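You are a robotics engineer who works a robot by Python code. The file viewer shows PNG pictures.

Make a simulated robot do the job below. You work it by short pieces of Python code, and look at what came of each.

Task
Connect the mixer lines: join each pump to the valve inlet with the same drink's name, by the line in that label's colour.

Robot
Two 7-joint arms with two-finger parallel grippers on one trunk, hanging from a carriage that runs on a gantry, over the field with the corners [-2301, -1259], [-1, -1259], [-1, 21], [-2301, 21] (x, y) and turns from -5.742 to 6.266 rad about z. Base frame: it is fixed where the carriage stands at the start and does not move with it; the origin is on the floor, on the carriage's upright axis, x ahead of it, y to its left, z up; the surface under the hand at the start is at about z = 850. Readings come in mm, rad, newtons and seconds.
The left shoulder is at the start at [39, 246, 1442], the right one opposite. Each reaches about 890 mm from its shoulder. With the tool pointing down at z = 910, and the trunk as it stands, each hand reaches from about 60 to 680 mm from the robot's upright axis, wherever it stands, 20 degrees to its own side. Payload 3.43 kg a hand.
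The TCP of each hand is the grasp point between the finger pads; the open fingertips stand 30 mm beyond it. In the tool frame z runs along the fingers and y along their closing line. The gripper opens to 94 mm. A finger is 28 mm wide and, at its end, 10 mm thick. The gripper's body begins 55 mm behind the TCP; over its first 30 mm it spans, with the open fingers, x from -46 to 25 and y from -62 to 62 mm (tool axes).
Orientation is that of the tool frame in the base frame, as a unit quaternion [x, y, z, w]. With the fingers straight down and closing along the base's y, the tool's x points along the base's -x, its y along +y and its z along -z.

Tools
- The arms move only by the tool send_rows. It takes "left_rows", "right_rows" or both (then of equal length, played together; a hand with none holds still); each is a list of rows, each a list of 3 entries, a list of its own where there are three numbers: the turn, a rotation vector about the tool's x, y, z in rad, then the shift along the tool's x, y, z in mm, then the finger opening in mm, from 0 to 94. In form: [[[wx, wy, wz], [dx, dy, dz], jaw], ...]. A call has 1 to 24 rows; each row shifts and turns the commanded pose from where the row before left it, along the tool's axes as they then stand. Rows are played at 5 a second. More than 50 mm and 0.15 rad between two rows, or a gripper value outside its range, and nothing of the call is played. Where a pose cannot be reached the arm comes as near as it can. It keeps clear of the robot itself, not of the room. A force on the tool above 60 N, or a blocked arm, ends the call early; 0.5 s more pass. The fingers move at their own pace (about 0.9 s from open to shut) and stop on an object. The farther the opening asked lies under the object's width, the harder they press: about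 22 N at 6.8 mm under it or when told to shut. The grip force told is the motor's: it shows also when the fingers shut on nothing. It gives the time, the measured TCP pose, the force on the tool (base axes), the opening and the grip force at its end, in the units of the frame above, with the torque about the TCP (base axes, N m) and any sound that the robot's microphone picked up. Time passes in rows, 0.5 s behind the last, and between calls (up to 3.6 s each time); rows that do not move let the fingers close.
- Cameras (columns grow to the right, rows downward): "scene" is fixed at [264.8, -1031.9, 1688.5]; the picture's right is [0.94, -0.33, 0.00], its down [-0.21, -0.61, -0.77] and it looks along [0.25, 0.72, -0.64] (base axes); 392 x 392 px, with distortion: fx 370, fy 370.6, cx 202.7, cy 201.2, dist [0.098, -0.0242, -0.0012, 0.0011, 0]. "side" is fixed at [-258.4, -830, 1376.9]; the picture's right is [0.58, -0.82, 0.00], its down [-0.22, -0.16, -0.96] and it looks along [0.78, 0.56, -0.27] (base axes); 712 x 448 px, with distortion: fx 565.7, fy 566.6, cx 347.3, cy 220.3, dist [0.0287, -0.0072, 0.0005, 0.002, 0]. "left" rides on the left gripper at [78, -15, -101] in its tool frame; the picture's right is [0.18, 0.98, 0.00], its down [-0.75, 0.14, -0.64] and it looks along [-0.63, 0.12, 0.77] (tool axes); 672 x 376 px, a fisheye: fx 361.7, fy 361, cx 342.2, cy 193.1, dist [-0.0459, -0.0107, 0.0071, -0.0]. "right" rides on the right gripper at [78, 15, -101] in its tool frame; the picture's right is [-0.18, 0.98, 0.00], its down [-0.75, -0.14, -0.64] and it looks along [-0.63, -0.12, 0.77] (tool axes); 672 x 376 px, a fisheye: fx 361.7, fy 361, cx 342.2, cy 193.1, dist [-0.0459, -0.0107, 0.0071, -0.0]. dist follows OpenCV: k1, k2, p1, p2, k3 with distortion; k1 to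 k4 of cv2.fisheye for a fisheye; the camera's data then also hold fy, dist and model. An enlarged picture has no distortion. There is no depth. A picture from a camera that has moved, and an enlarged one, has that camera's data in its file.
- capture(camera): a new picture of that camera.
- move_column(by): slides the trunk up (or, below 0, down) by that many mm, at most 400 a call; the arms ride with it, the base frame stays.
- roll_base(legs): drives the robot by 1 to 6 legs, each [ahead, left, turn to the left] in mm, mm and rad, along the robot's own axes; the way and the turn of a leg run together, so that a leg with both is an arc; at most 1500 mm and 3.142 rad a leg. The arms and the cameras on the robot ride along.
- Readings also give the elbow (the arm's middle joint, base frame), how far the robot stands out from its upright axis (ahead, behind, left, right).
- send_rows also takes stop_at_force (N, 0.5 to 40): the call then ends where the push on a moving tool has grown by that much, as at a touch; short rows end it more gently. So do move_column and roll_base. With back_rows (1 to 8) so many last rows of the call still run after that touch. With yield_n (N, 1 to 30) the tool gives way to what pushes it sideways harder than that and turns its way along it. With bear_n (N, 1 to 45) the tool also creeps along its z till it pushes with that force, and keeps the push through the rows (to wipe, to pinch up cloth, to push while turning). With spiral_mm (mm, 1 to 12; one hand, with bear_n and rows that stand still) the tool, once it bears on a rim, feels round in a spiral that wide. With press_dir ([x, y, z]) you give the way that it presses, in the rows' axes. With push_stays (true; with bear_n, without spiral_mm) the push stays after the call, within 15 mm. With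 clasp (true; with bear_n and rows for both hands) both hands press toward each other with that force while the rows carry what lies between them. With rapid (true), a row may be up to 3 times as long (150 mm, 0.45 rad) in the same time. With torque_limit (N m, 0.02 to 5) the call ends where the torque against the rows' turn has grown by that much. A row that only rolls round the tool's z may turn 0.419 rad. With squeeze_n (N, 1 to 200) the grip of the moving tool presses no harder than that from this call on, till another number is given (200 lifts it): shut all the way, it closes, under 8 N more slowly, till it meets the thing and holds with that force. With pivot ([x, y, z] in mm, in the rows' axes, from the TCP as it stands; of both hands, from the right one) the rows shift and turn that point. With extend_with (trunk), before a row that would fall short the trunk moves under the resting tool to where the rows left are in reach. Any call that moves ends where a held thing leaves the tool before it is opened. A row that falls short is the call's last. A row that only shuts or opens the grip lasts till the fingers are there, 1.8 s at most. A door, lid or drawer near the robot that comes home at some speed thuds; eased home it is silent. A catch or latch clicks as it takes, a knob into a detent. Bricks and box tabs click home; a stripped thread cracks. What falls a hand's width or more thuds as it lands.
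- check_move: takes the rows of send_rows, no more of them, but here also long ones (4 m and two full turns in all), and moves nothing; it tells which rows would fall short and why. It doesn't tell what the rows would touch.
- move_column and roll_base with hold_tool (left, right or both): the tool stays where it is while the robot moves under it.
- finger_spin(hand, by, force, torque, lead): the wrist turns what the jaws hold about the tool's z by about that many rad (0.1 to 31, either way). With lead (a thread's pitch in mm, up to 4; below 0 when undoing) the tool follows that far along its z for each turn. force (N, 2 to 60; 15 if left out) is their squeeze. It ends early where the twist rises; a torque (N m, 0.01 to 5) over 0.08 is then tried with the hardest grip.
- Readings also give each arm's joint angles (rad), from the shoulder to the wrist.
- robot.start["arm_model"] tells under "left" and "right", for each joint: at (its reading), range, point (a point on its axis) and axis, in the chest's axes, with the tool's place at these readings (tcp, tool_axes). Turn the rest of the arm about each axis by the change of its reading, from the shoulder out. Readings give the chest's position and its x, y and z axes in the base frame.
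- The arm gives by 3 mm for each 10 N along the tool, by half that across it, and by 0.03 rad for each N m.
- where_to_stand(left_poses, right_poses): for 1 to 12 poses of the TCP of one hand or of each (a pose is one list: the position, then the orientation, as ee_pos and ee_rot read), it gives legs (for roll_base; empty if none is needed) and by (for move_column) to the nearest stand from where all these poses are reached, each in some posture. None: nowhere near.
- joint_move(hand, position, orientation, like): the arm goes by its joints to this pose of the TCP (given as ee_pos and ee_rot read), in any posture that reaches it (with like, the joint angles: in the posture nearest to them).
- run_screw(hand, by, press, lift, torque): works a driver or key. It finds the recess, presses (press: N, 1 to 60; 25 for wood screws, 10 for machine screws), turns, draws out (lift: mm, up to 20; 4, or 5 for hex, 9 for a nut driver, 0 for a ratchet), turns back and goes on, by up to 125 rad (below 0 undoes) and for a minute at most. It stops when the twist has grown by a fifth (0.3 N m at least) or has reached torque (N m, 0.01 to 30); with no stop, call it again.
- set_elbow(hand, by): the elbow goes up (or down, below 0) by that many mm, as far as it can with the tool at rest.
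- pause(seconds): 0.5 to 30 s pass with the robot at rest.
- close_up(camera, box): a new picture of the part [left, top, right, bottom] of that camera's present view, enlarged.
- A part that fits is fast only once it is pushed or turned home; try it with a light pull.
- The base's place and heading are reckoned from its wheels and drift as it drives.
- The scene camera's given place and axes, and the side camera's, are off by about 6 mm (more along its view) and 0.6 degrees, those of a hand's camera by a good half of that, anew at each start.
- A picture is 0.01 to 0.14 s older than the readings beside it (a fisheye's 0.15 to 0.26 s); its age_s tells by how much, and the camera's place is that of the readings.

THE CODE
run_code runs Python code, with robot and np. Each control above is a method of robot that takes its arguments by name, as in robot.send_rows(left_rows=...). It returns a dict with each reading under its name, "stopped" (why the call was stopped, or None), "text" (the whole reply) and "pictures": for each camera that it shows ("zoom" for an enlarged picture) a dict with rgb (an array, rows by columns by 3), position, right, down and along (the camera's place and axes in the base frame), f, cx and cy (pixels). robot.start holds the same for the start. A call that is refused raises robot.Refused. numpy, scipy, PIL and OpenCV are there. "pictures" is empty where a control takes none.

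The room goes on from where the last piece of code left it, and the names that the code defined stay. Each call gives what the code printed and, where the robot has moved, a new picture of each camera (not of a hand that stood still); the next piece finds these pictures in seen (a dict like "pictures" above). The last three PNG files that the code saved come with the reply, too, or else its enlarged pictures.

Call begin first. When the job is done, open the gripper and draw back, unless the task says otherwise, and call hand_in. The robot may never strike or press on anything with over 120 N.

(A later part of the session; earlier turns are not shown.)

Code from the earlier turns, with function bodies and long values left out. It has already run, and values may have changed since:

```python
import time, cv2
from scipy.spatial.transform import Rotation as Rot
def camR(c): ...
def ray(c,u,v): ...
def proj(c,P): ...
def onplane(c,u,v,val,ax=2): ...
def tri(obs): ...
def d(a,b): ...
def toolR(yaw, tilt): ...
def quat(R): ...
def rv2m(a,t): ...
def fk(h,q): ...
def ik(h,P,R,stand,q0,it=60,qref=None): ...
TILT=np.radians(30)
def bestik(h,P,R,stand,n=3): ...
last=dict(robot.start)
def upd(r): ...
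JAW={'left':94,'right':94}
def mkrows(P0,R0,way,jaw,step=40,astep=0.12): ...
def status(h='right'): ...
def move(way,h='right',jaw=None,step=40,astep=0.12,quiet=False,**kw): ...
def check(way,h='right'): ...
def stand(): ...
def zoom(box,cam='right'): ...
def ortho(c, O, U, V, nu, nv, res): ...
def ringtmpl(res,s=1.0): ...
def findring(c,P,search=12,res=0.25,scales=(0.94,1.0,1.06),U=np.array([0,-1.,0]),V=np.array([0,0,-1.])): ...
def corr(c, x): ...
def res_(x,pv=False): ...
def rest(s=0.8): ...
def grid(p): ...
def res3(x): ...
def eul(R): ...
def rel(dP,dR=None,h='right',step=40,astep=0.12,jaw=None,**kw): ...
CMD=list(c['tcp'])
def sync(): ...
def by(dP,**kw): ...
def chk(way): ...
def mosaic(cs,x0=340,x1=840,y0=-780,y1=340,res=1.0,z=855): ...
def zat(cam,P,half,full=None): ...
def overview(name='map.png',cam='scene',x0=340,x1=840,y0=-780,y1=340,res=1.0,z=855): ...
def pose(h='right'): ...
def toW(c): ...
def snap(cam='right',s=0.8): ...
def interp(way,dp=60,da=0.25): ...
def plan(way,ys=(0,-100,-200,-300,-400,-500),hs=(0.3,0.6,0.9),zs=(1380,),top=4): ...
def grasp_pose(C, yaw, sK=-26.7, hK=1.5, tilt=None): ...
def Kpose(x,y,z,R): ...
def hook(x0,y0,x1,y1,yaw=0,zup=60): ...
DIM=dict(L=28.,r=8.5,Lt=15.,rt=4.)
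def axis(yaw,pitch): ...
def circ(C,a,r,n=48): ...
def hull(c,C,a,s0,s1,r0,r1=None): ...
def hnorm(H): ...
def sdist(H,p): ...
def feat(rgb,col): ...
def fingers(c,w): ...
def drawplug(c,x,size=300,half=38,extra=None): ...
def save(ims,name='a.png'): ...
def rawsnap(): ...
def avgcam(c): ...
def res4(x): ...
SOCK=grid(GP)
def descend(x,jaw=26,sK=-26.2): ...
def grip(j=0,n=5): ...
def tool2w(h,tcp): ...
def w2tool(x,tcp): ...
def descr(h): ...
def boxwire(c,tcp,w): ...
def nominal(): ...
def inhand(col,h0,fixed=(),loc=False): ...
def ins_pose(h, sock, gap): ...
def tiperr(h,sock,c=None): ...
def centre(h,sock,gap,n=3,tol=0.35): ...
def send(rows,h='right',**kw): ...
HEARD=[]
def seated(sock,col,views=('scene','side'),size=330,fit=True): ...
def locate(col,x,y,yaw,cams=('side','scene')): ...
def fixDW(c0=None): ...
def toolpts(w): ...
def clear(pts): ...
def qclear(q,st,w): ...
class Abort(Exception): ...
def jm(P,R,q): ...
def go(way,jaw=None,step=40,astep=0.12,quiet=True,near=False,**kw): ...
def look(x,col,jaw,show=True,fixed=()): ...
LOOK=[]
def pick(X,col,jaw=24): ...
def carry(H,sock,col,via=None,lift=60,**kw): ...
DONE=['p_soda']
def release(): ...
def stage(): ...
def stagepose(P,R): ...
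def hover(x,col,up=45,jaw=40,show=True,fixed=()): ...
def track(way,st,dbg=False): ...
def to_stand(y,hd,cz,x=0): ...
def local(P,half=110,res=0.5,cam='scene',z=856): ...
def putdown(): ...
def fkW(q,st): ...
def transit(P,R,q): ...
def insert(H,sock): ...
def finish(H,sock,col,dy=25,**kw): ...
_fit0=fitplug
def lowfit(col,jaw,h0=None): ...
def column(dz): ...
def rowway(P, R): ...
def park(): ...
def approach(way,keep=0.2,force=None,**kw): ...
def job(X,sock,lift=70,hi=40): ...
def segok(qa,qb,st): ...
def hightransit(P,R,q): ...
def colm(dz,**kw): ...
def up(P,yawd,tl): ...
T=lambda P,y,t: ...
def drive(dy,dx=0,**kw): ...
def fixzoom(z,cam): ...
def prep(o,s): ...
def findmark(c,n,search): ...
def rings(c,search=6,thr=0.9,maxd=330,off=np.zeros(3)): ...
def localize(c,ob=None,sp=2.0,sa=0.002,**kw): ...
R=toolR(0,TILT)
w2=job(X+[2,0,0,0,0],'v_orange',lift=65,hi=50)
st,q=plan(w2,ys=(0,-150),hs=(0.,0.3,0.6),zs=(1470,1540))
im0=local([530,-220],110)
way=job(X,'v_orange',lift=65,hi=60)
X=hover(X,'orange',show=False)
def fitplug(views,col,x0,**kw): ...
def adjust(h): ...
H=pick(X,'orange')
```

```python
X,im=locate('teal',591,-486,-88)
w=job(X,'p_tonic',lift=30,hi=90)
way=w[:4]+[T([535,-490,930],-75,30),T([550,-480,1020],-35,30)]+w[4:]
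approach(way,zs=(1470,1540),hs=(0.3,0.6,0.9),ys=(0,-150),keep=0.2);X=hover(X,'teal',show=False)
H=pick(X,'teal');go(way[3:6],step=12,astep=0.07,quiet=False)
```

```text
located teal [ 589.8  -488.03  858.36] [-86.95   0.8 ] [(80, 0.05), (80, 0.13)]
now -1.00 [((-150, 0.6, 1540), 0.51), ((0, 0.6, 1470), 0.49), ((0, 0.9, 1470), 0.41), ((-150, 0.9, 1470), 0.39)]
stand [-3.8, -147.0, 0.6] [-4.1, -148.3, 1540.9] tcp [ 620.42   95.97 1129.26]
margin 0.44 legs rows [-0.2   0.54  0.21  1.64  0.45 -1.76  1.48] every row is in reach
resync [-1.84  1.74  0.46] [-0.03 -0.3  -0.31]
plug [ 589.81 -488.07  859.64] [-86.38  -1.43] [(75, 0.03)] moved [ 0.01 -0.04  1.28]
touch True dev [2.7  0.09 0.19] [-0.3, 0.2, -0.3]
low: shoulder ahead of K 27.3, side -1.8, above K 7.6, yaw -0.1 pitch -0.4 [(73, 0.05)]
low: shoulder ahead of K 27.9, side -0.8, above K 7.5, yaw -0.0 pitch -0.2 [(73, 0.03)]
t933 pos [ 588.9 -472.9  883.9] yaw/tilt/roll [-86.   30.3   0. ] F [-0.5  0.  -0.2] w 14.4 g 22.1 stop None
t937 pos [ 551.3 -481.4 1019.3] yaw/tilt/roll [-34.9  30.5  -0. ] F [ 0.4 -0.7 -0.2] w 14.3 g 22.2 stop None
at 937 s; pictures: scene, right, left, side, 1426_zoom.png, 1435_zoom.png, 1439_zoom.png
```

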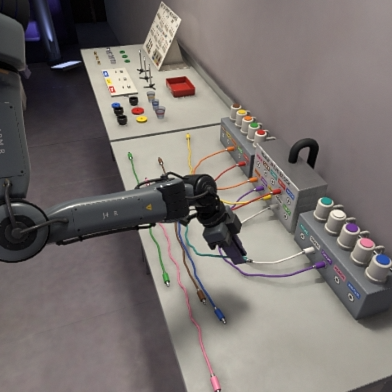

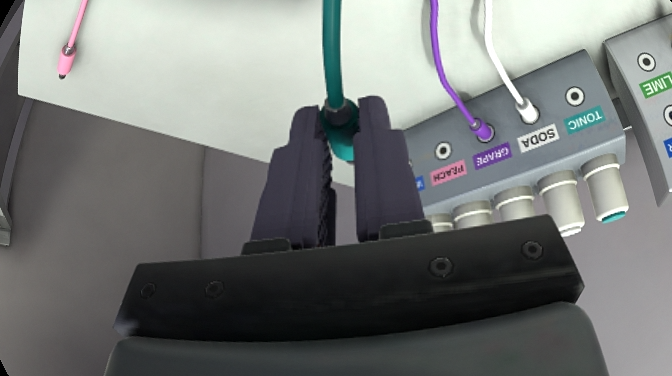

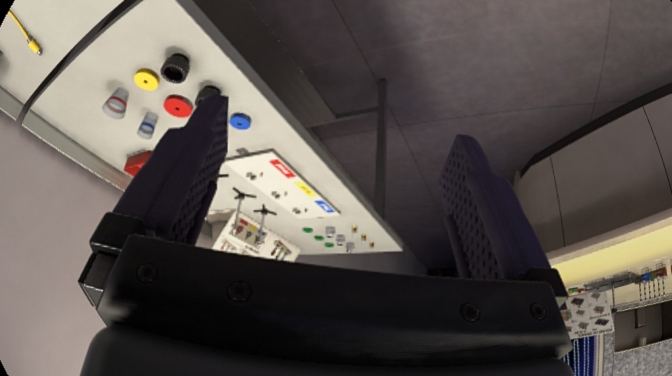

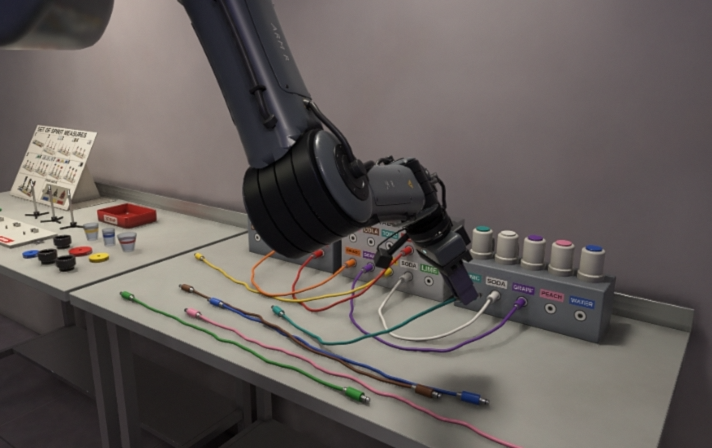

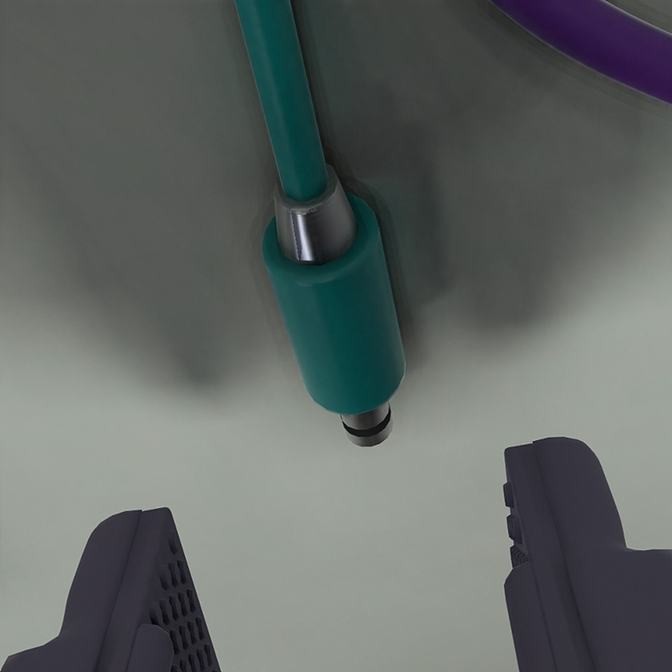

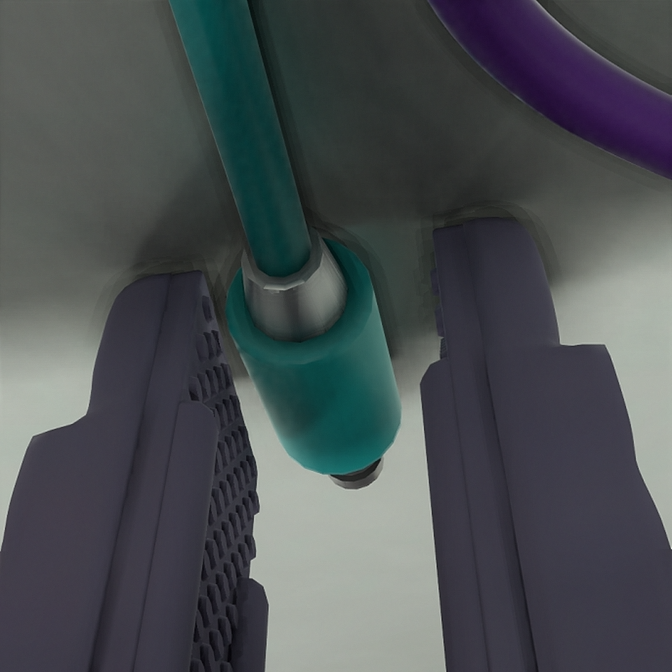

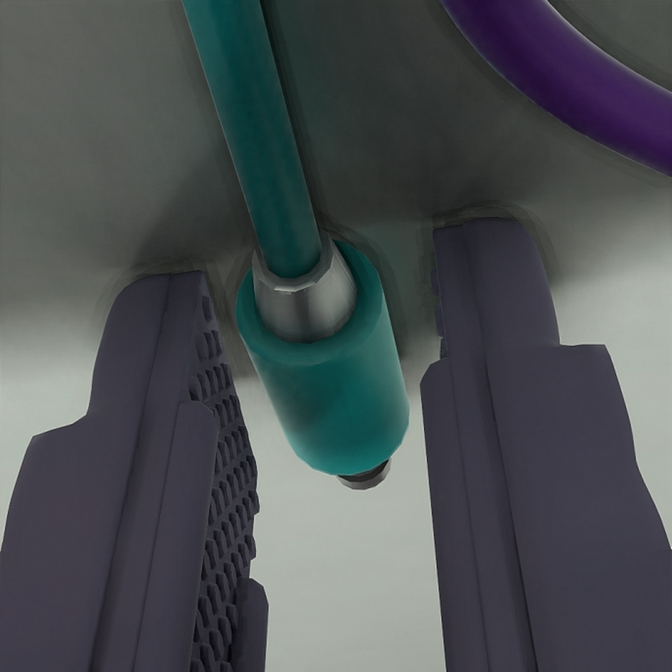

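```python
finish(H,'p_tonic','teal',via=way[6:8])
park();_=overview(y1=400)
```

```text
drift [-0.44 -0.14  0.53] 0.04 22 0.06
loc 22 0.07 [-0.06 -0.17 -0.24] [-0.23 30.23  0.15]
held: shoulder ahead of K 28.0, side 0.2, above K 7.6, yaw 0.2 pitch 0.3 [(12, 0.05)]
 tip err [-12.02   0.89   0.04] [0.05 0.51] 22 0.07
 tip err [-4.3   0.49 -0.1 ] [0.05 0.51] 22 0.06
 tip err [-3.42  0.15 -0.22] [0.04 0.51] 22 0.06
Traceback (most recent call last):
  File "code47", line 26, in finish
    H=carry(H,sock,col,**kw);insert(H,sock);release();by([-25,dy,15],jaw=50)
                             ~~~~~~^^^^^^^^
  File "code47", line 12, in insert
    by(s+[dx,0,0],step=1.8,stop_at_force=14,near=True);log.append(last['right_contact_force'])
    ~~^^^^^^^^^^^^^^^^^^^^^^^^^^^^^^^^^^^^^^^^^^^^^^^^
  File "code18", line 18, in by
    def by(dP,**kw): return go([(CMD[0]+np.array(dP,float),None)],**kw)
                            ~~^^^^^^^^^^^^^^^^^^^^^^^^^^^^^^^^^^^^^^^^^
  File "code38", line 18, in go
    if (cl[0]<(-8 if near else 8)) or cl[1]<-6 or cl[2]<30: raise Abort('row path too close %s'%cl)
                                                            ^^^^^^^^^^^^^^^^^^^^^^^^^^^^^^^^^^^^^^^
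Abort: row path too close [ -8.89  47.36 116.56]
at 952 s; pictures: scene, right, left, side, 1449_zoom.png
```

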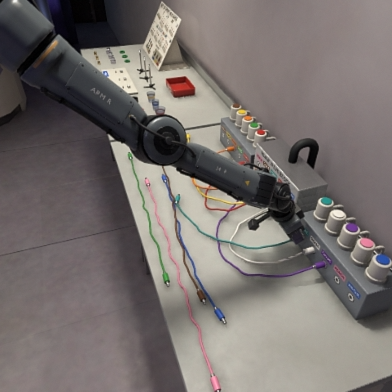

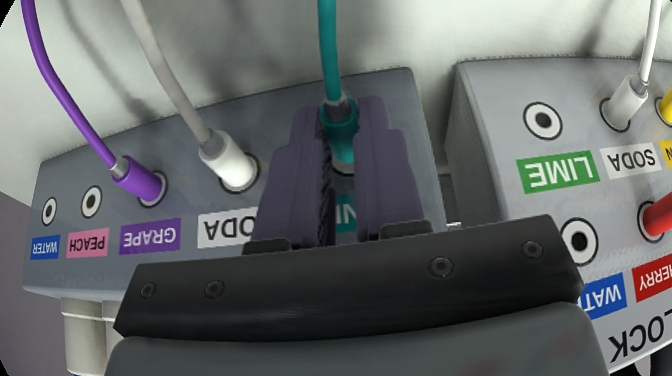

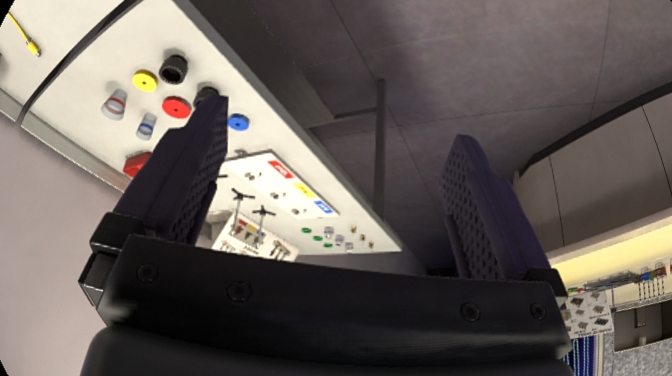

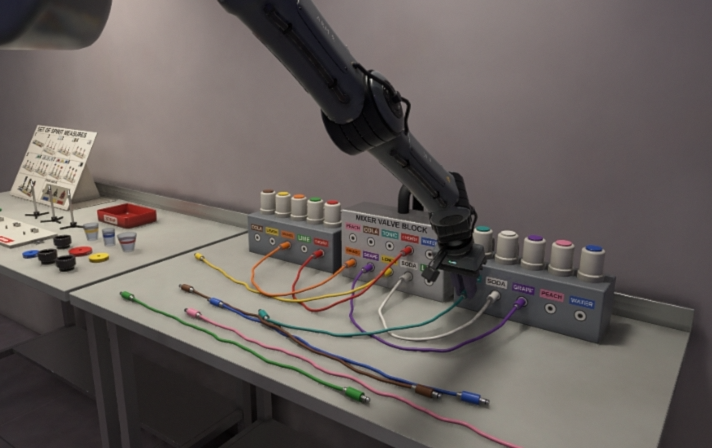

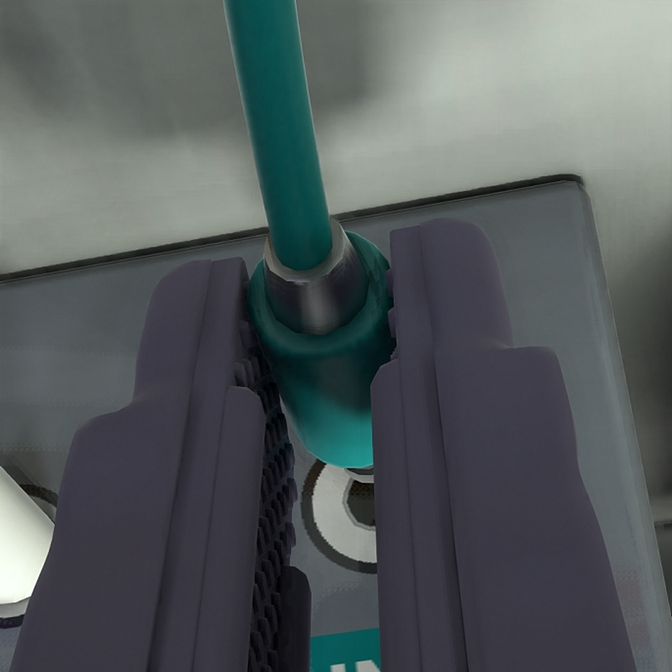

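```python
rest();status();print(last['right_torque'],np.array(last['right_joint angles']),CMD[0],HEARD)
h,V,x,c=inhand('teal',H,('scene','side'),loc=True);print(tiperr(h,'p_tonic',c)[0],np.degrees(x[3:]))
save([drawplug(v,x,400,34) for v in V])
```

```text
t953 pos [ 782.  -392.7  923.7] yaw/tilt/roll [-0.  28.6  0. ] F [-22.4   0.6   4.4] w 14.2 g 22.0 stop None
[0.02, 0.51, 0.03] [ 0.49  0.56  0.08  0.39 -0.31 -0.46  0.56] [ 794.2  -391.24  929.56] []
loc 21 0.06 [-11.51  -1.01  -6.36] [ 0.04 28.47 -0.02]
held: shoulder ahead of K 27.7, side 0.4, above K 7.5, yaw -0.2 pitch 6.7 [(11, 0.03)]
[13.04 -0.01 -0.45] [-0.19  5.15]
at 954 s; pictures: scene, side, a.png
```

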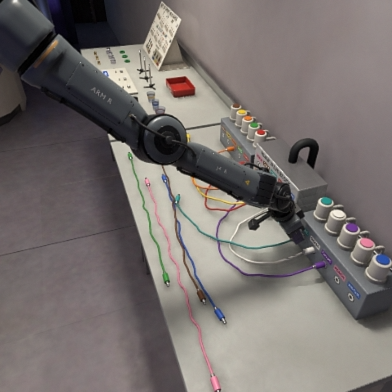

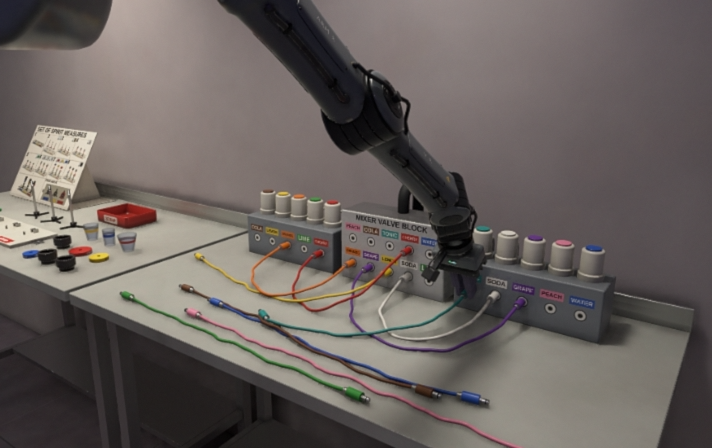

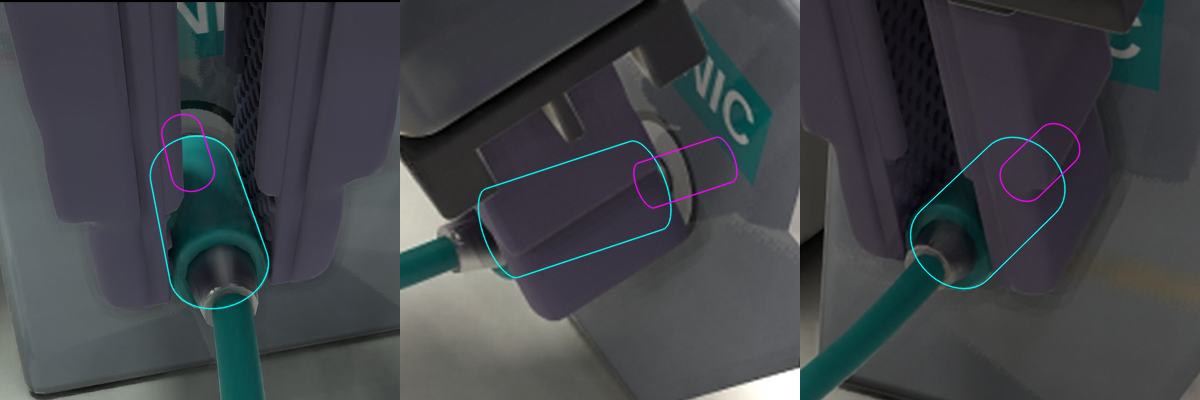

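```python
def go(way,jaw=None,step=40,astep=0.12,quiet=True,near=False,**kw):
    if jaw is not None: JAW['right']=jaw
    way2=[(CMD[0],CMD[1])]
    for P,R in way: way2.append((np.array(P,float),way2[-1][1] if R is None else R))
    w=max(JAW['right'],last['right_gripper_width'])
    cl=np.min([clear(toolpts(w)@R.T+P) for P,R in interp(way2,15,0.06)[1:]],0)
    if (cl[0]<(-11 if near else 8)) or cl[1]<-6 or cl[2]<30: raise Abort('row path too close %s'%cl)
    r=send(mkrows(CMD[0],CMD[1],way,JAW['right'],step,astep),'right',**kw)
    if last['stopped'] or 'bear_n' in kw or 'yield_n' in kw:
        st=last['stopped'];CMD[0],CMD[1]=pose()
        if st and 'changed by as much' not in st: raise Abort(st)
    else:
        CMD[0],CMD[1]=way2[-1]
        P,R=pose();e=np.linalg.norm(P-CMD[0]);ea=np.degrees(np.linalg.norm(Rot.from_matrix(R@CMD[1].T).as_rotvec()))
        if (e>4.5 or ea>1.5) and not near: print('DEV',(P-CMD[0]).round(1),round(ea,1))
    if not quiet: status()
    return r
by([-11,0,-3.5],step=2,near=True);rest();status()
h,V,x,c=inhand('teal',H,('scene','side'),loc=True);print(c['tcp'][0],tiperr(h,'p_tonic',c)[0],np.degrees(x[3:]),tiperr(H,'p_tonic',c)[0])
save([drawplug(v,x,400,34) for v in V])
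```

```text
t956 pos [ 782.1 -392.6  926.3] yaw/tilt/roll [-0.2 30.2  0.2] F [-1.6 -0.9 -2.2] w 14.3 g 22.3 stop None
loc 21 0.06 [-0.73 -0.81 -1.11] [-0.27 30.02  0.04]
held: shoulder ahead of K 27.9, side 0.2, above K 7.5, yaw 0.0 pitch 0.5 [(12, 0.01)]
[ 782.47 -392.05  924.95] [13.72 -0.05 -0.56] [-0.21  0.48] [13.72 -1.09 -0.89]
at 957 s; pictures: scene, side, a.png
```

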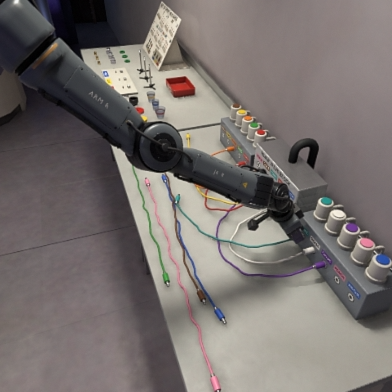

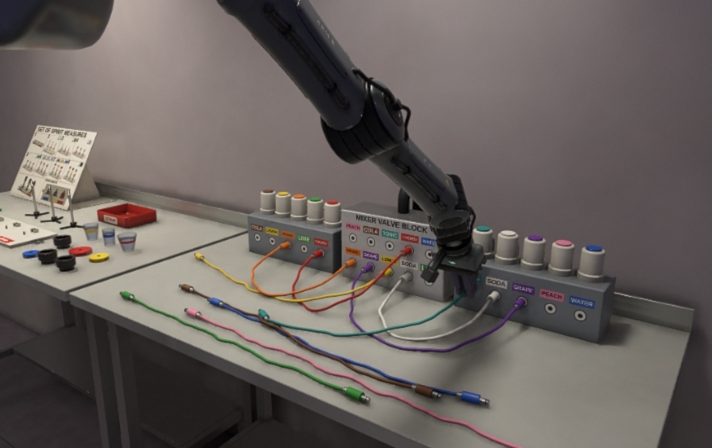

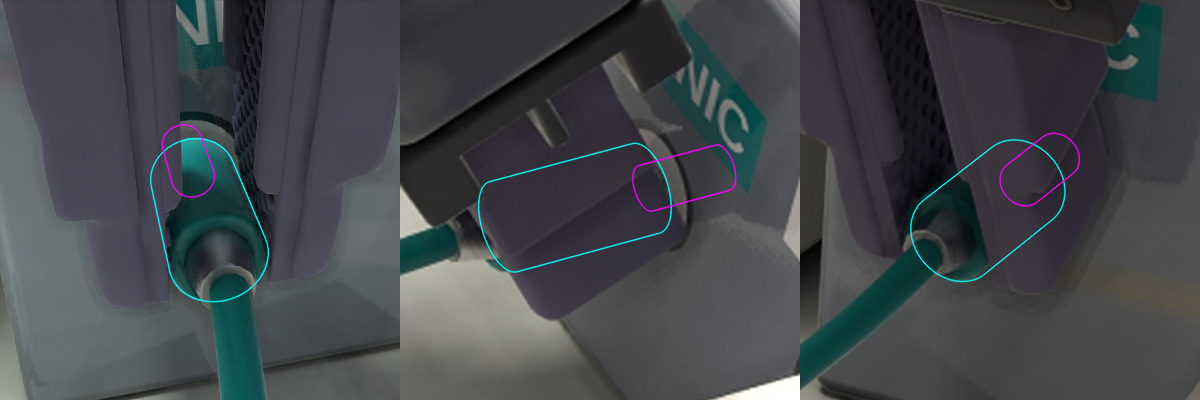

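```python
def push(H,sock,first=(5,4)):
    log=[];sidev=np.zeros(3);ez=ey=0
    for i in range(12):
        F=np.array(last['right_contact_force']);dx=first[i] if i<len(first) else 1.8
        ff=0.05*dx if i<len(first) else 0.35*dx
        s=np.array([0,np.clip(F[1]/8 if abs(F[1])>1 else 0,-.4,.4),np.clip(ff-0.8*ez,-0.8,1.8)]);sidev+=s
        by(s+[dx,0,0],step=1.9,stop_at_force=14,near=True)
        if any('snap' in s for s in HEARD): log.append((last['right_contact_force'][0],));break
        e,x,c=tiperr(H,sock);g=x[:3]-axis(*x[3:5])*8-SOCK[sock];ez=g[2]
        log.append((last['right_contact_force'][0],round(float(e[0]),1),round(float(ez),1)))
        if any('snap' in s for s in HEARD) or log[-1][0]<-22: break
    sn=any('snap' in s for s in HEARD)
    if sn and log[-1][0]>-8: by([1.5,0,0],step=1.5,near=True)
    e,x,c=tiperr(H,sock);print('push',log,'snap',sn,'depth',e,last['right_contact_force'])
    if not sn: raise Abort('no snap')
    f=last['right_contact_force'][0];by(np.array([(f-4)/2.6,0,0])-sidev*[0,0.5,1.1],step=1.5,near=True);rest(0.5)
    for i in range(6):
        if last['right_contact_force'][0]>4.5: break
        by([-0.8,0,-0.25],step=1,near=True);rest(0.5)
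    e2,x,c=tiperr(H,sock);print('pull',last['right_contact_force'],'depth',e2)
    if e2[0]<e[0]-0.5 or last['right_contact_force'][0]<3.5: raise Abort('gave under pull')
    DONE.append(sock)
def insert(H,sock):
    e=centre(H,sock,4,n=4)
    if np.abs(e[1:]).max()>0.9: raise Abort('not centred')
    HEARD.clear();by([7,0,0],step=1.75,stop_at_force=5,near=True)
    if last['stopped']:
        e,x,c=tiperr(H,sock);print('early force',e,last['right_contact_force'])
        if e[0]<2.5: by([-5,0,0],step=2,near=True);raise Abort('rim')
    push(H,sock)
def rest(s=0.8):
    r=upd(robot.pause(seconds=s));sh=[l for l in r['text'].split('\n') if 'heard' in l]
    if sh: print('NOTE (rest)',sh);HEARD.extend(sh)
    return r
H=h;HEARD.clear();push(H,'p_tonic',first=());release();by([-25,25,15],jaw=50)
save(seated('p_tonic','teal',views=('scene',)))
park();_=overview(y1=400)
```

```text
NOTE ['heard: snap']
push [(-5.0, 13.7, -0.9), (-5.9, 13.9, -0.7), (-9.4, 14.3, -0.6), (-9.4, 15.8, -0.0), (-10.7, 15.8, 0.1), (-13.7,)] snap True depth [17.4  -0.05 -0.56] [-12.9, 0.3, -1.6]
pull [8.3, -1.0, -2.3] depth [17.45 -0.07 -0.33]
seat p_tonic [ 0.76  0.4  -0.05] [-0.4  -0.27] [(75, 0.05)] 29
at 984 s; pictures: scene, right, side, a.png, map.png
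```

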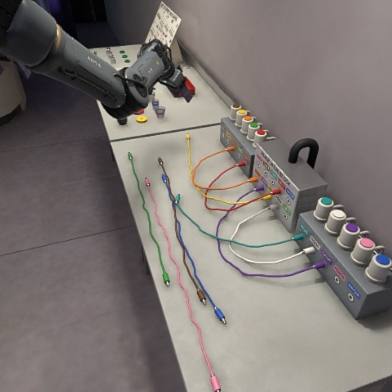

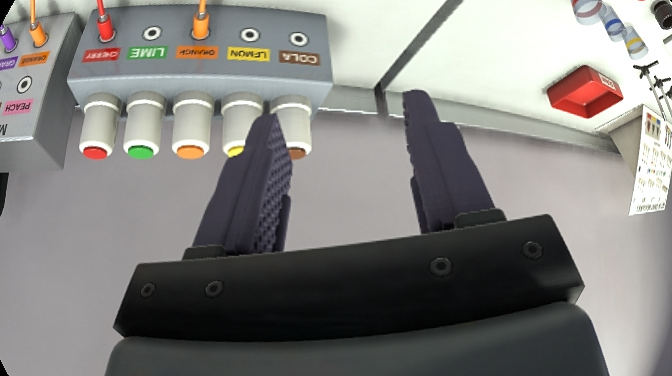

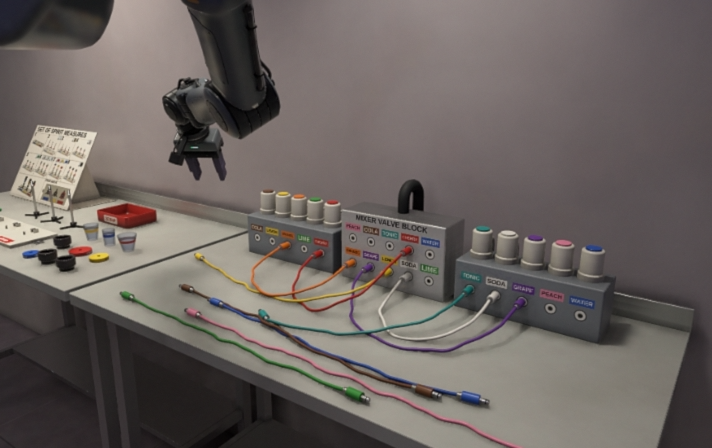

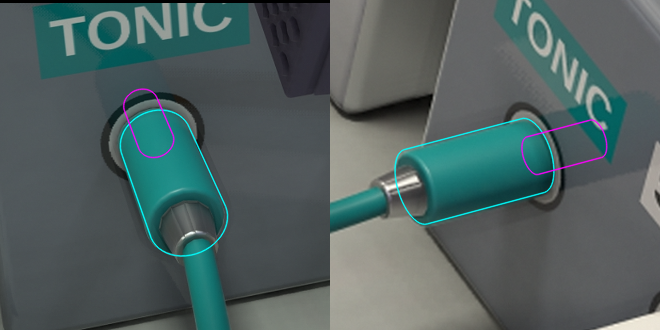

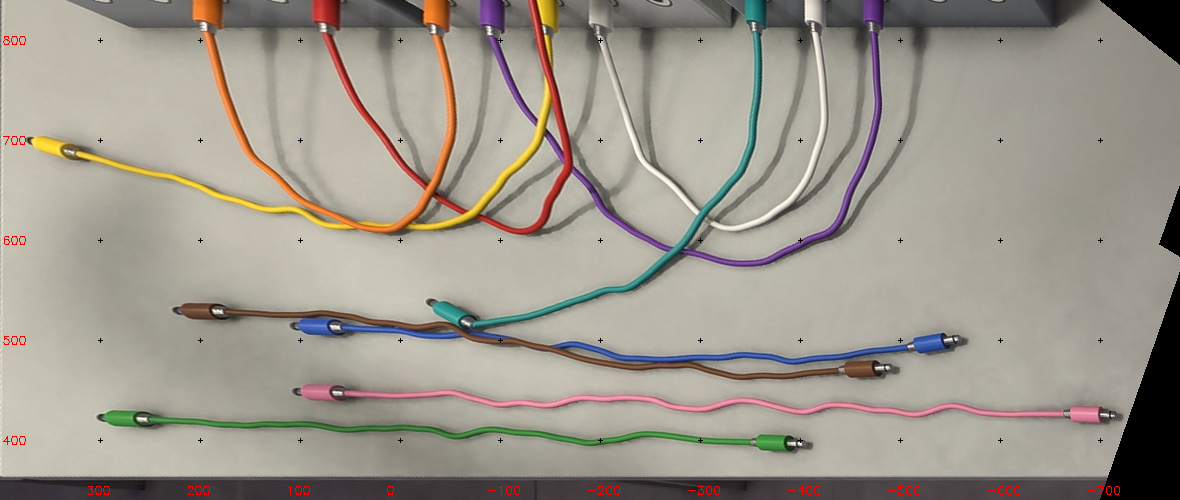

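```python
X,im=locate('teal',526,-55,62)
save([local([525,-90],80,0.3)])
for col,pts_ in (('teal',(-100,-120,-140,-160)),):
    z=zat('scene',[525,-120,853],80);o=ortho(z,[525,-120,853],[0,-1,0],[-1,0,0],401,201,0.3);m=feat(o,col)>0.6
    for y in pts_:
        u=int(200+(-120-y)/0.3);v=np.nonzero(m[:,u])[0];print(y,525-(v.mean()-100)*0.3)
```

```text
located teal [524.33 -59.18 858.61] [61.06 -0.61] [(50, 0.03), (76, 0.13)]
-100 520.8
-120 523.8
-140 528.9
-160 535.8
at 984 s; pictures: a.png
```

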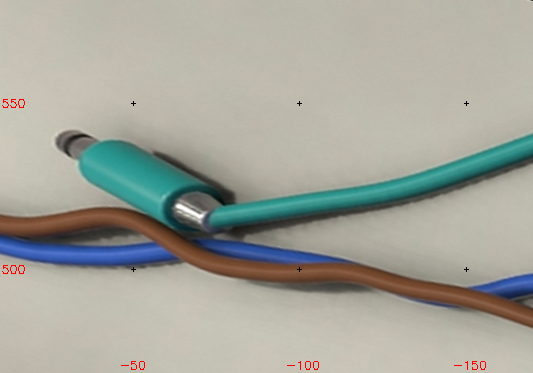

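```python
def fork(x0,y0,yawd,dx,dy,jaw=12):
    R=toolR(np.radians(yawd),TILT)
    go([(Kpose(x0,y0,905,R),R)],jaw=jaw);look_=sync()
    go([(Kpose(x0,y0,866,R),R)]);go([(Kpose(x0,y0,847,R),R)],step=2,stop_at_force=2.5,quiet=False)
    if not last['stopped'] or CMD[0][2]>885.8: raise Abort('fork touch')
    by([0,0,1.2]);by([dx,dy,0],step=5,stop_at_force=5,quiet=False);rest(0.8);by([0,0,60],step=12)
R=toolR(np.radians(100),TILT)
w=[(Kpose(525.5,-128,930,R),R),(Kpose(525.5,-128,851,R),R),(Kpose(570,-128,851,R),R),(Kpose(570,-128,930,R),R)]
w2=job(np.array([565,-58,858,np.radians(85),0]),'v_tonic',lift=90,hi=40)
st,q=plan(w+w2,ys=(-150,-300,-420),hs=(0.6,0.9),zs=(1380,1470))
approach(w,force=st);fork(525.5,-128,100,48,0)
park();save([local([560,-90],110)])
```

```text
now 0.35 [((-150, 0.9, 1470), 0.57), ((-300, 0.9, 1470), 0.5), ((-150, 0.6, 1470), 0.45), ((-300, 0.6, 1470), 0.42)]
stand [-8.3, -154.3, 0.894] [-5.5, -149.0, 1471.4] tcp [ 492.5   363.2  1058.46]
margin 0.45 legs rows [-0.53  0.98  0.4   2.02 -1.2  -0.18  0.76] every row is in reach
t997 pos [ 524.4 -130.5  881.8] yaw/tilt/roll [100.1  30.3  -0.1] F [0.2 0.8 0.6] w 12.5 g 0.1 stop stopped in row 10 (right hand): the force on the tool changed by as much as was asked; the commanded pose now lies on the row's line, as far along as the tool got
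t1000 pos [ 572.  -129.9  884.8] yaw/tilt/roll [100.1  30.3  -0.1] F [-1.  -0.4  0.1] w 12.5 g 0.0 stop None
at 1007 s; pictures: scene, right, left, side, a.png
```

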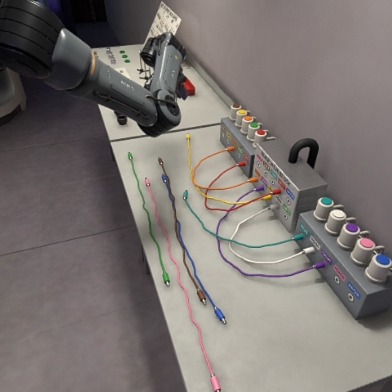

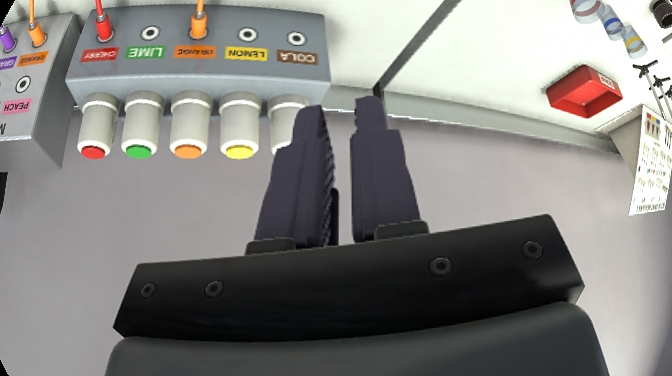

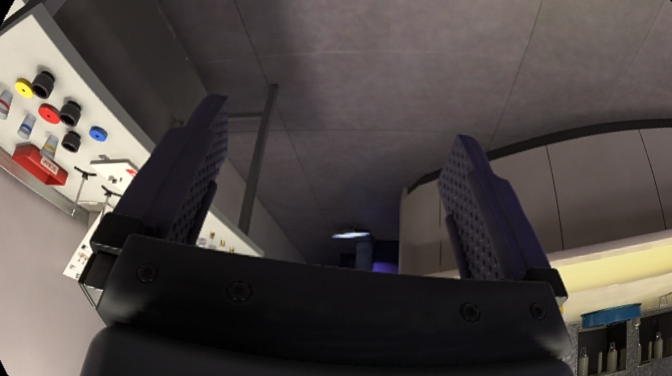

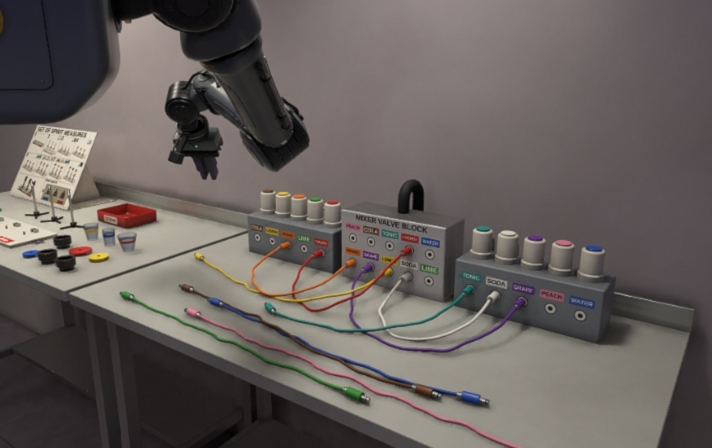

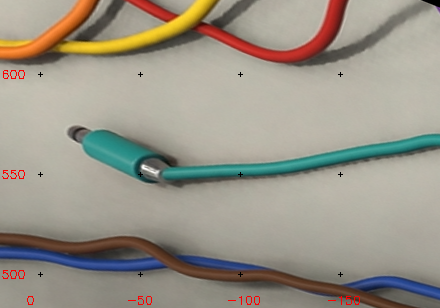

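```python
X,im=locate('teal',558,-45,64)
way=job(X,'v_tonic',lift=100,hi=40);approach(way,keep=0.15);X=hover(X,'teal',show=False)
H=pick(X,'teal');by([0,0,30],step=10)
finish(H,'v_tonic','teal',via=way[3:6])
park();_=overview(y1=400)
```

```text
located teal [557.79 -46.75 858.5 ] [64.31 -0.78] [(75, 0.1), (74, 0.17)]
margin 0.3 legs rows [-0.24  0.95  0.09  2.06 -1.07 -0.62  1.39] every row is in reach
resync [1.87 0.46 1.41] [ 0.12 -0.23 -0.14]
plug [558.12 -46.49 858.03] [64.68 -0.5 ] [(75, 0.03)] moved [ 0.32  0.26 -0.46]
touch True dev [-0.3   0.57  0.06] [-0.5, 0.3, -0.6]
low: shoulder ahead of K 27.4, side 0.1, above K 7.1, yaw 0.3 pitch -0.1 [(71, 0.05)]
t1020 pos [551. -61. 884.] yaw/tilt/roll [64.5 29.9 -0.1] F [ 0.1  0.1 -0.5] w 14.6 g 22.0 stop None
drift [ 0.9   0.14 -0.37] -0.02 29 0.08
loc 26 0.09 [-0.4  -0.07  0.14] [-0.32 30.32 -0.24]
held: shoulder ahead of K 27.3, side 0.4, above K 7.1, yaw 0.3 pitch -0.1 [(15, 0.05)]
 tip err [-12.35  -0.02   0.2 ] [-0.13  0.23] 25 0.09
 tip err [-3.84  0.1  -0.33] [-0.13  0.27] 25 0.09
NOTE ['heard: snap']
push [(-3.6, 5.9, -0.6), (-3.8, 9.7, -0.5), (-5.2, 10.3, -0.4), (-7.0, 11.0, -0.1), (-10.1, 11.9, 0.0), (-11.7, 12.2, 0.1), (-9.1, 14.6, 0.2), (-8.6,)] snap True depth [16.28  0.2  -0.07] [-9.5, 1.7, -3.5]
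pull [5.6, 0.6, 2.0] depth [16.38  0.15 -0.31]
seat v_tonic [ 0.84  0.4  -0.07] [-0.45 -0.4 ] [(75, 0.04)] 25
at 1060 s; pictures: scene, right, side, a.png, map.png
```

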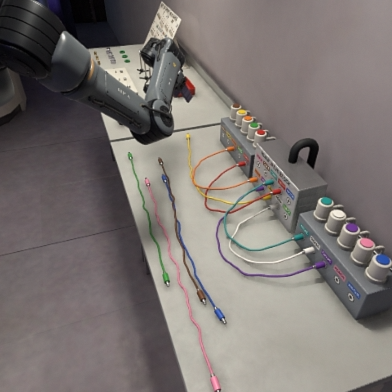

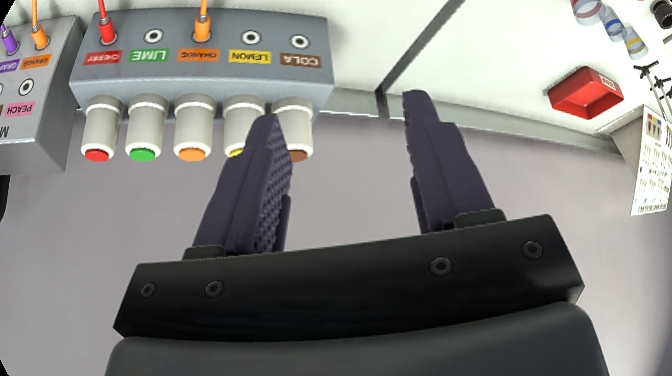

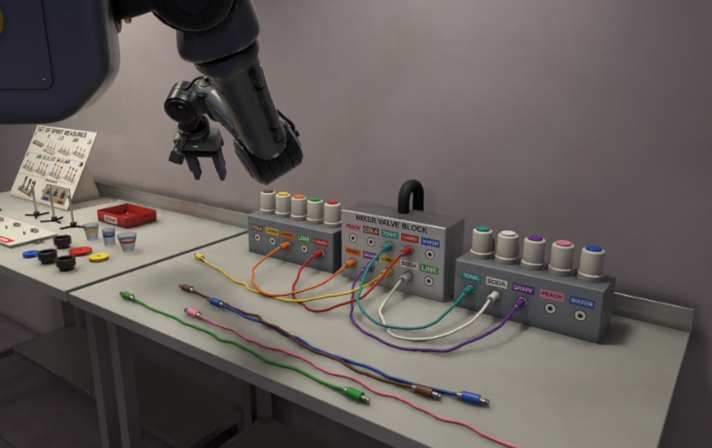

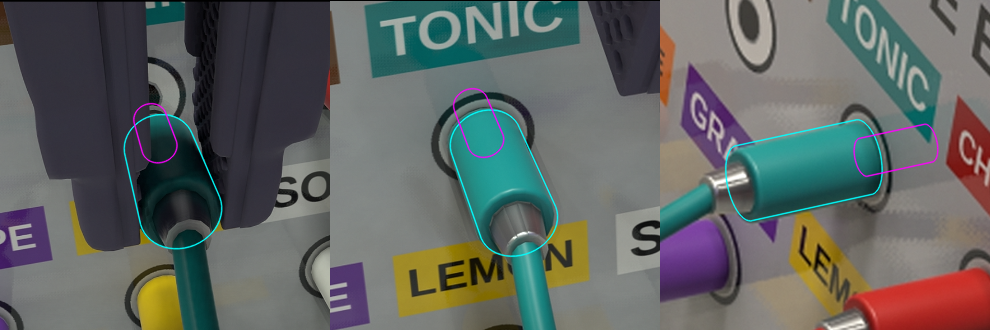

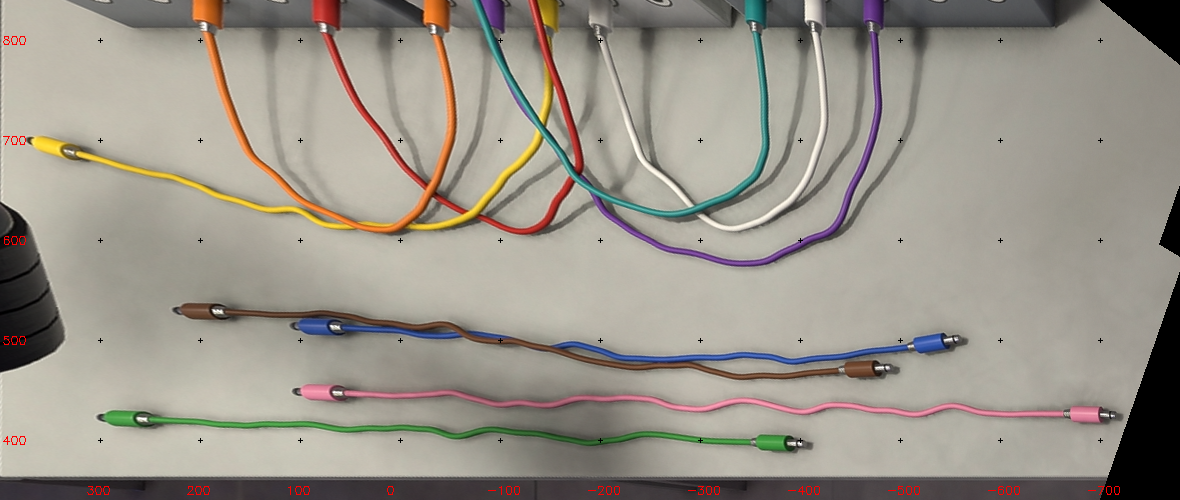

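```python
X,im=locate('yellow',693,342,76)
way=job(X,'p_lemon',lift=60,hi=30)
approach(way,ys=(0,),hs=(0.9,1.1,1.25),zs=(1300,1380),keep=0.3);X=hover(X,'yellow',show=False)
H=pick(X,'yellow');by([0,0,30],step=10)
finish(H,'p_lemon','yellow',via=way[3:6],dy=0)
park();_=overview(y1=400)
```

```text
located yellow [690.93 336.93 858.11] [74.4  -0.38] [(75, 0.11), (75, 0.12)]
now -1.00 [((0, 0.9, 1380), 0.53), ((0, 1.1, 1380), 0.5), ((0, 1.25, 1380), 0.47), ((0, 0.9, 1300), 0.3)]
stand [-1.7, 3.1, 0.899] [-0.7, 5.1, 1380.1] tcp [ 624.95  350.48 1040.21]
margin 0.53 legs rows [ 0.72  0.51 -0.24  1.38 -1.46 -0.82  1.23] every row is in reach
plug [691.87 338.89 857.7 ] [74.46 -0.59] [(75, 0.03)] moved [ 0.94  1.96 -0.41]
touch True dev [ 0.26 -2.44  0.3 ] [0.2, 0.1, 0.2]
low: shoulder ahead of K 28.2, side 0.5, above K 7.1, yaw -0.0 pitch -0.7 [(73, 0.01)]
t1077 pos [687.6 321.5 883.7] yaw/tilt/roll [74.5 30.2  0.2] F [ 0.5  0.5 -1.3] w 14.5 g 22.5 stop None
drift [-0.13  0.32  0.03] -0.04 11 0.11
loc 13 0.12 [ 0.78 -0.53 -0.29] [-0.14 30.62  0.11]
held: shoulder ahead of K 28.2, side 0.4, above K 7.0, yaw 0.4 pitch 0.1 [(14, 0.03)]
 tip err [-11.32  -0.36  -0.03] [0.3  0.71] 13 0.12
 tip err [-5.1   0.51 -0.15] [-0.06 -0.  ] 14 0.12
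 tip err [-3.15 -0.1  -0.14] [-0.07 -0.06] 14 0.13
NOTE ['heard: snap']
push [(-5.1, 6.7, -0.1), (-5.8, 10.4, -0.1), (-6.6, 11.1, 0.0), (-8.9, 11.5, 0.1), (-11.6, 12.4, 0.2), (-8.5, 14.5, 0.2), (-8.4,)] snap True depth [16.43  0.17 -0.31] [-8.8, 0.1, -1.2]
pull [7.8, 4.2, -1.6] depth [16.45  0.1  -0.12]
seat p_lemon [0.94 0.26 0.08] [ 0.04 -0.46] [(75, 0.04)] 12
at 1114 s; pictures: scene, right, left, side, a.png, map.png
```

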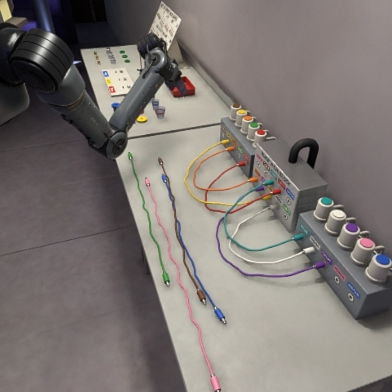

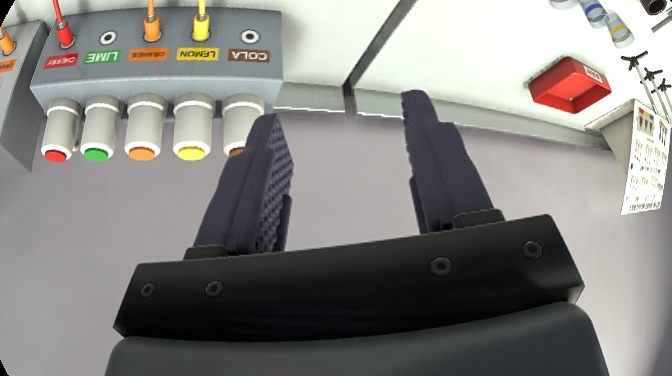

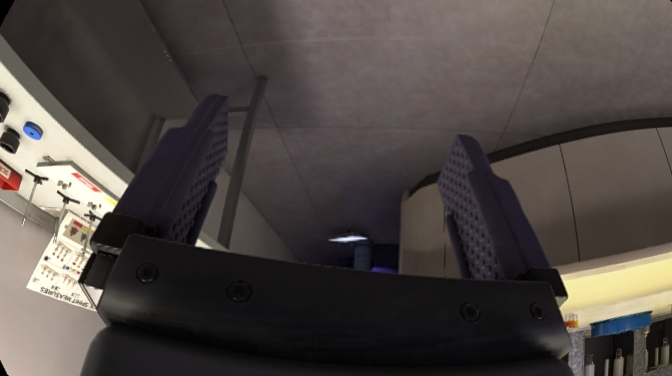

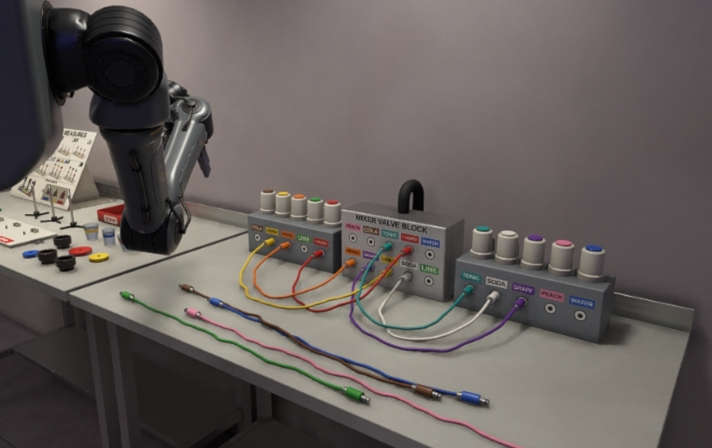

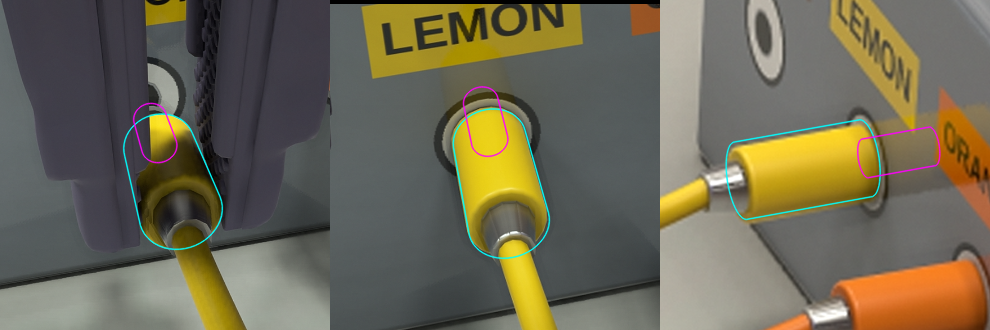

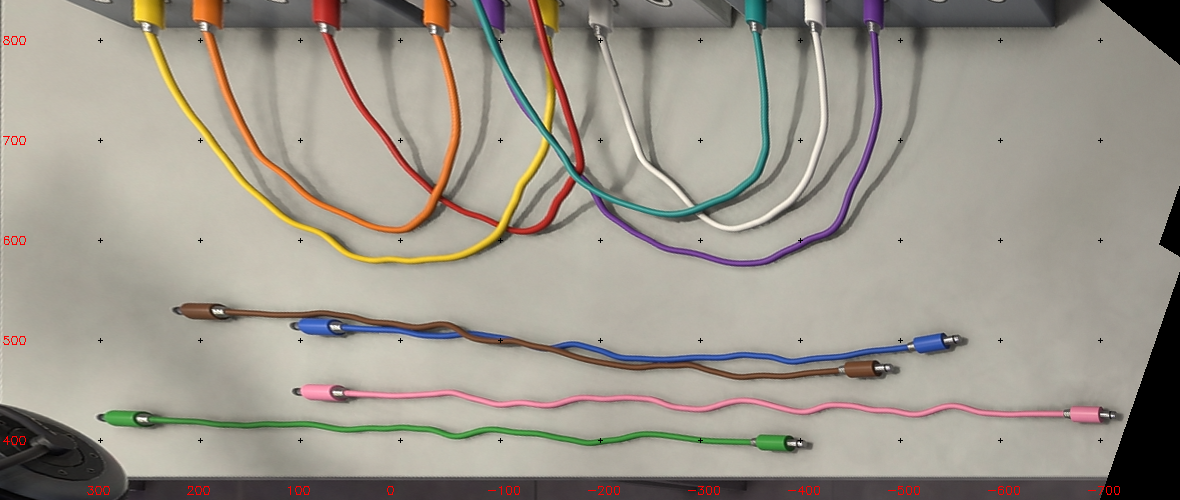

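```python
X,im=locate('blue',497,-537,-83)
P,R=grasp_pose(X[:3],X[3]);P2,R2=grasp_pose([556,-537],np.radians(-76))
way=[(P+[0,0,75],R),(P+[0,0,45],R),(P,R),(P+[0,0,15],R),(P2+[0,0,15],R2),(P2+[0,0,8],R2),(P2+[0,0,75],R2)]
Xb,im=locate('brown',472,-462,-87)
st,q=plan(job(Xb,'v_cola',lift=70,hi=50),ys=(0,-100,-200),hs=(0.3,0.6,0.9),zs=(1400,1480))
print(track(way,(0,)+st)[0])
approach(way,force=st);X=hover(X,'blue',show=False)
H=pick(X,'blue');go(way[3:6],step=8,stop_at_force=3);putdown()
way=job(Xb,'v_cola',lift=70,hi=50);approach(way,keep=0.1);Xb=hover(Xb,'brown')
```

```text
located blue [ 496.32 -533.91  858.56] [-80.66   0.42] [(80, 0.05), (80, 0.13)]
located brown [ 470.72 -465.86  858.5 ] [-87.55   0.44] [(78, 0.15), (80, 0.15)]
now 0.35 [((0, 0.6, 1480), 0.56), ((0, 0.3, 1480), 0.49), ((-100, 0.6, 1480), 0.39), ((-100, 0.9, 1480), 0.38)]
0.5317952345796619
stand [1.7, 1.7, 0.597] [-0.9, 4.5, 1478.2] tcp [ 665.2    58.11 1230.61]
margin 0.54 legs rows [-0.33  0.23  1.18  1.85 -0.66 -1.59  1.57] every row is in reach
plug [ 497.08 -534.09  859.98] [-80.72  -1.45] [(75, 0.03)] moved [ 0.76 -0.17  1.41]
touch True dev [1.65 1.65 0.5 ] [-0.9, 0.6, -0.2]
low: shoulder ahead of K 28.5, side -1.3, above K 7.6, yaw 0.0 pitch -0.4 [(73, 0.05)]
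t1132 pos [ 495.4 -517.5  883.8] yaw/tilt/roll [-80.6  29.9  -0. ] F [1.  0.4 0.5] w 14.9 g 21.9 stop None
margin 0.56 legs rows [-0.35  0.13  1.06  2.01 -0.67 -1.74  1.8 ] every row is in reach
plug [ 471.22 -466.96  858.51] [-87.05  -1.04] [(75, 0.03)] moved [ 0.5  -1.1   0.02]
at 1147 s; pictures: scene, right, left, side, a.png
```

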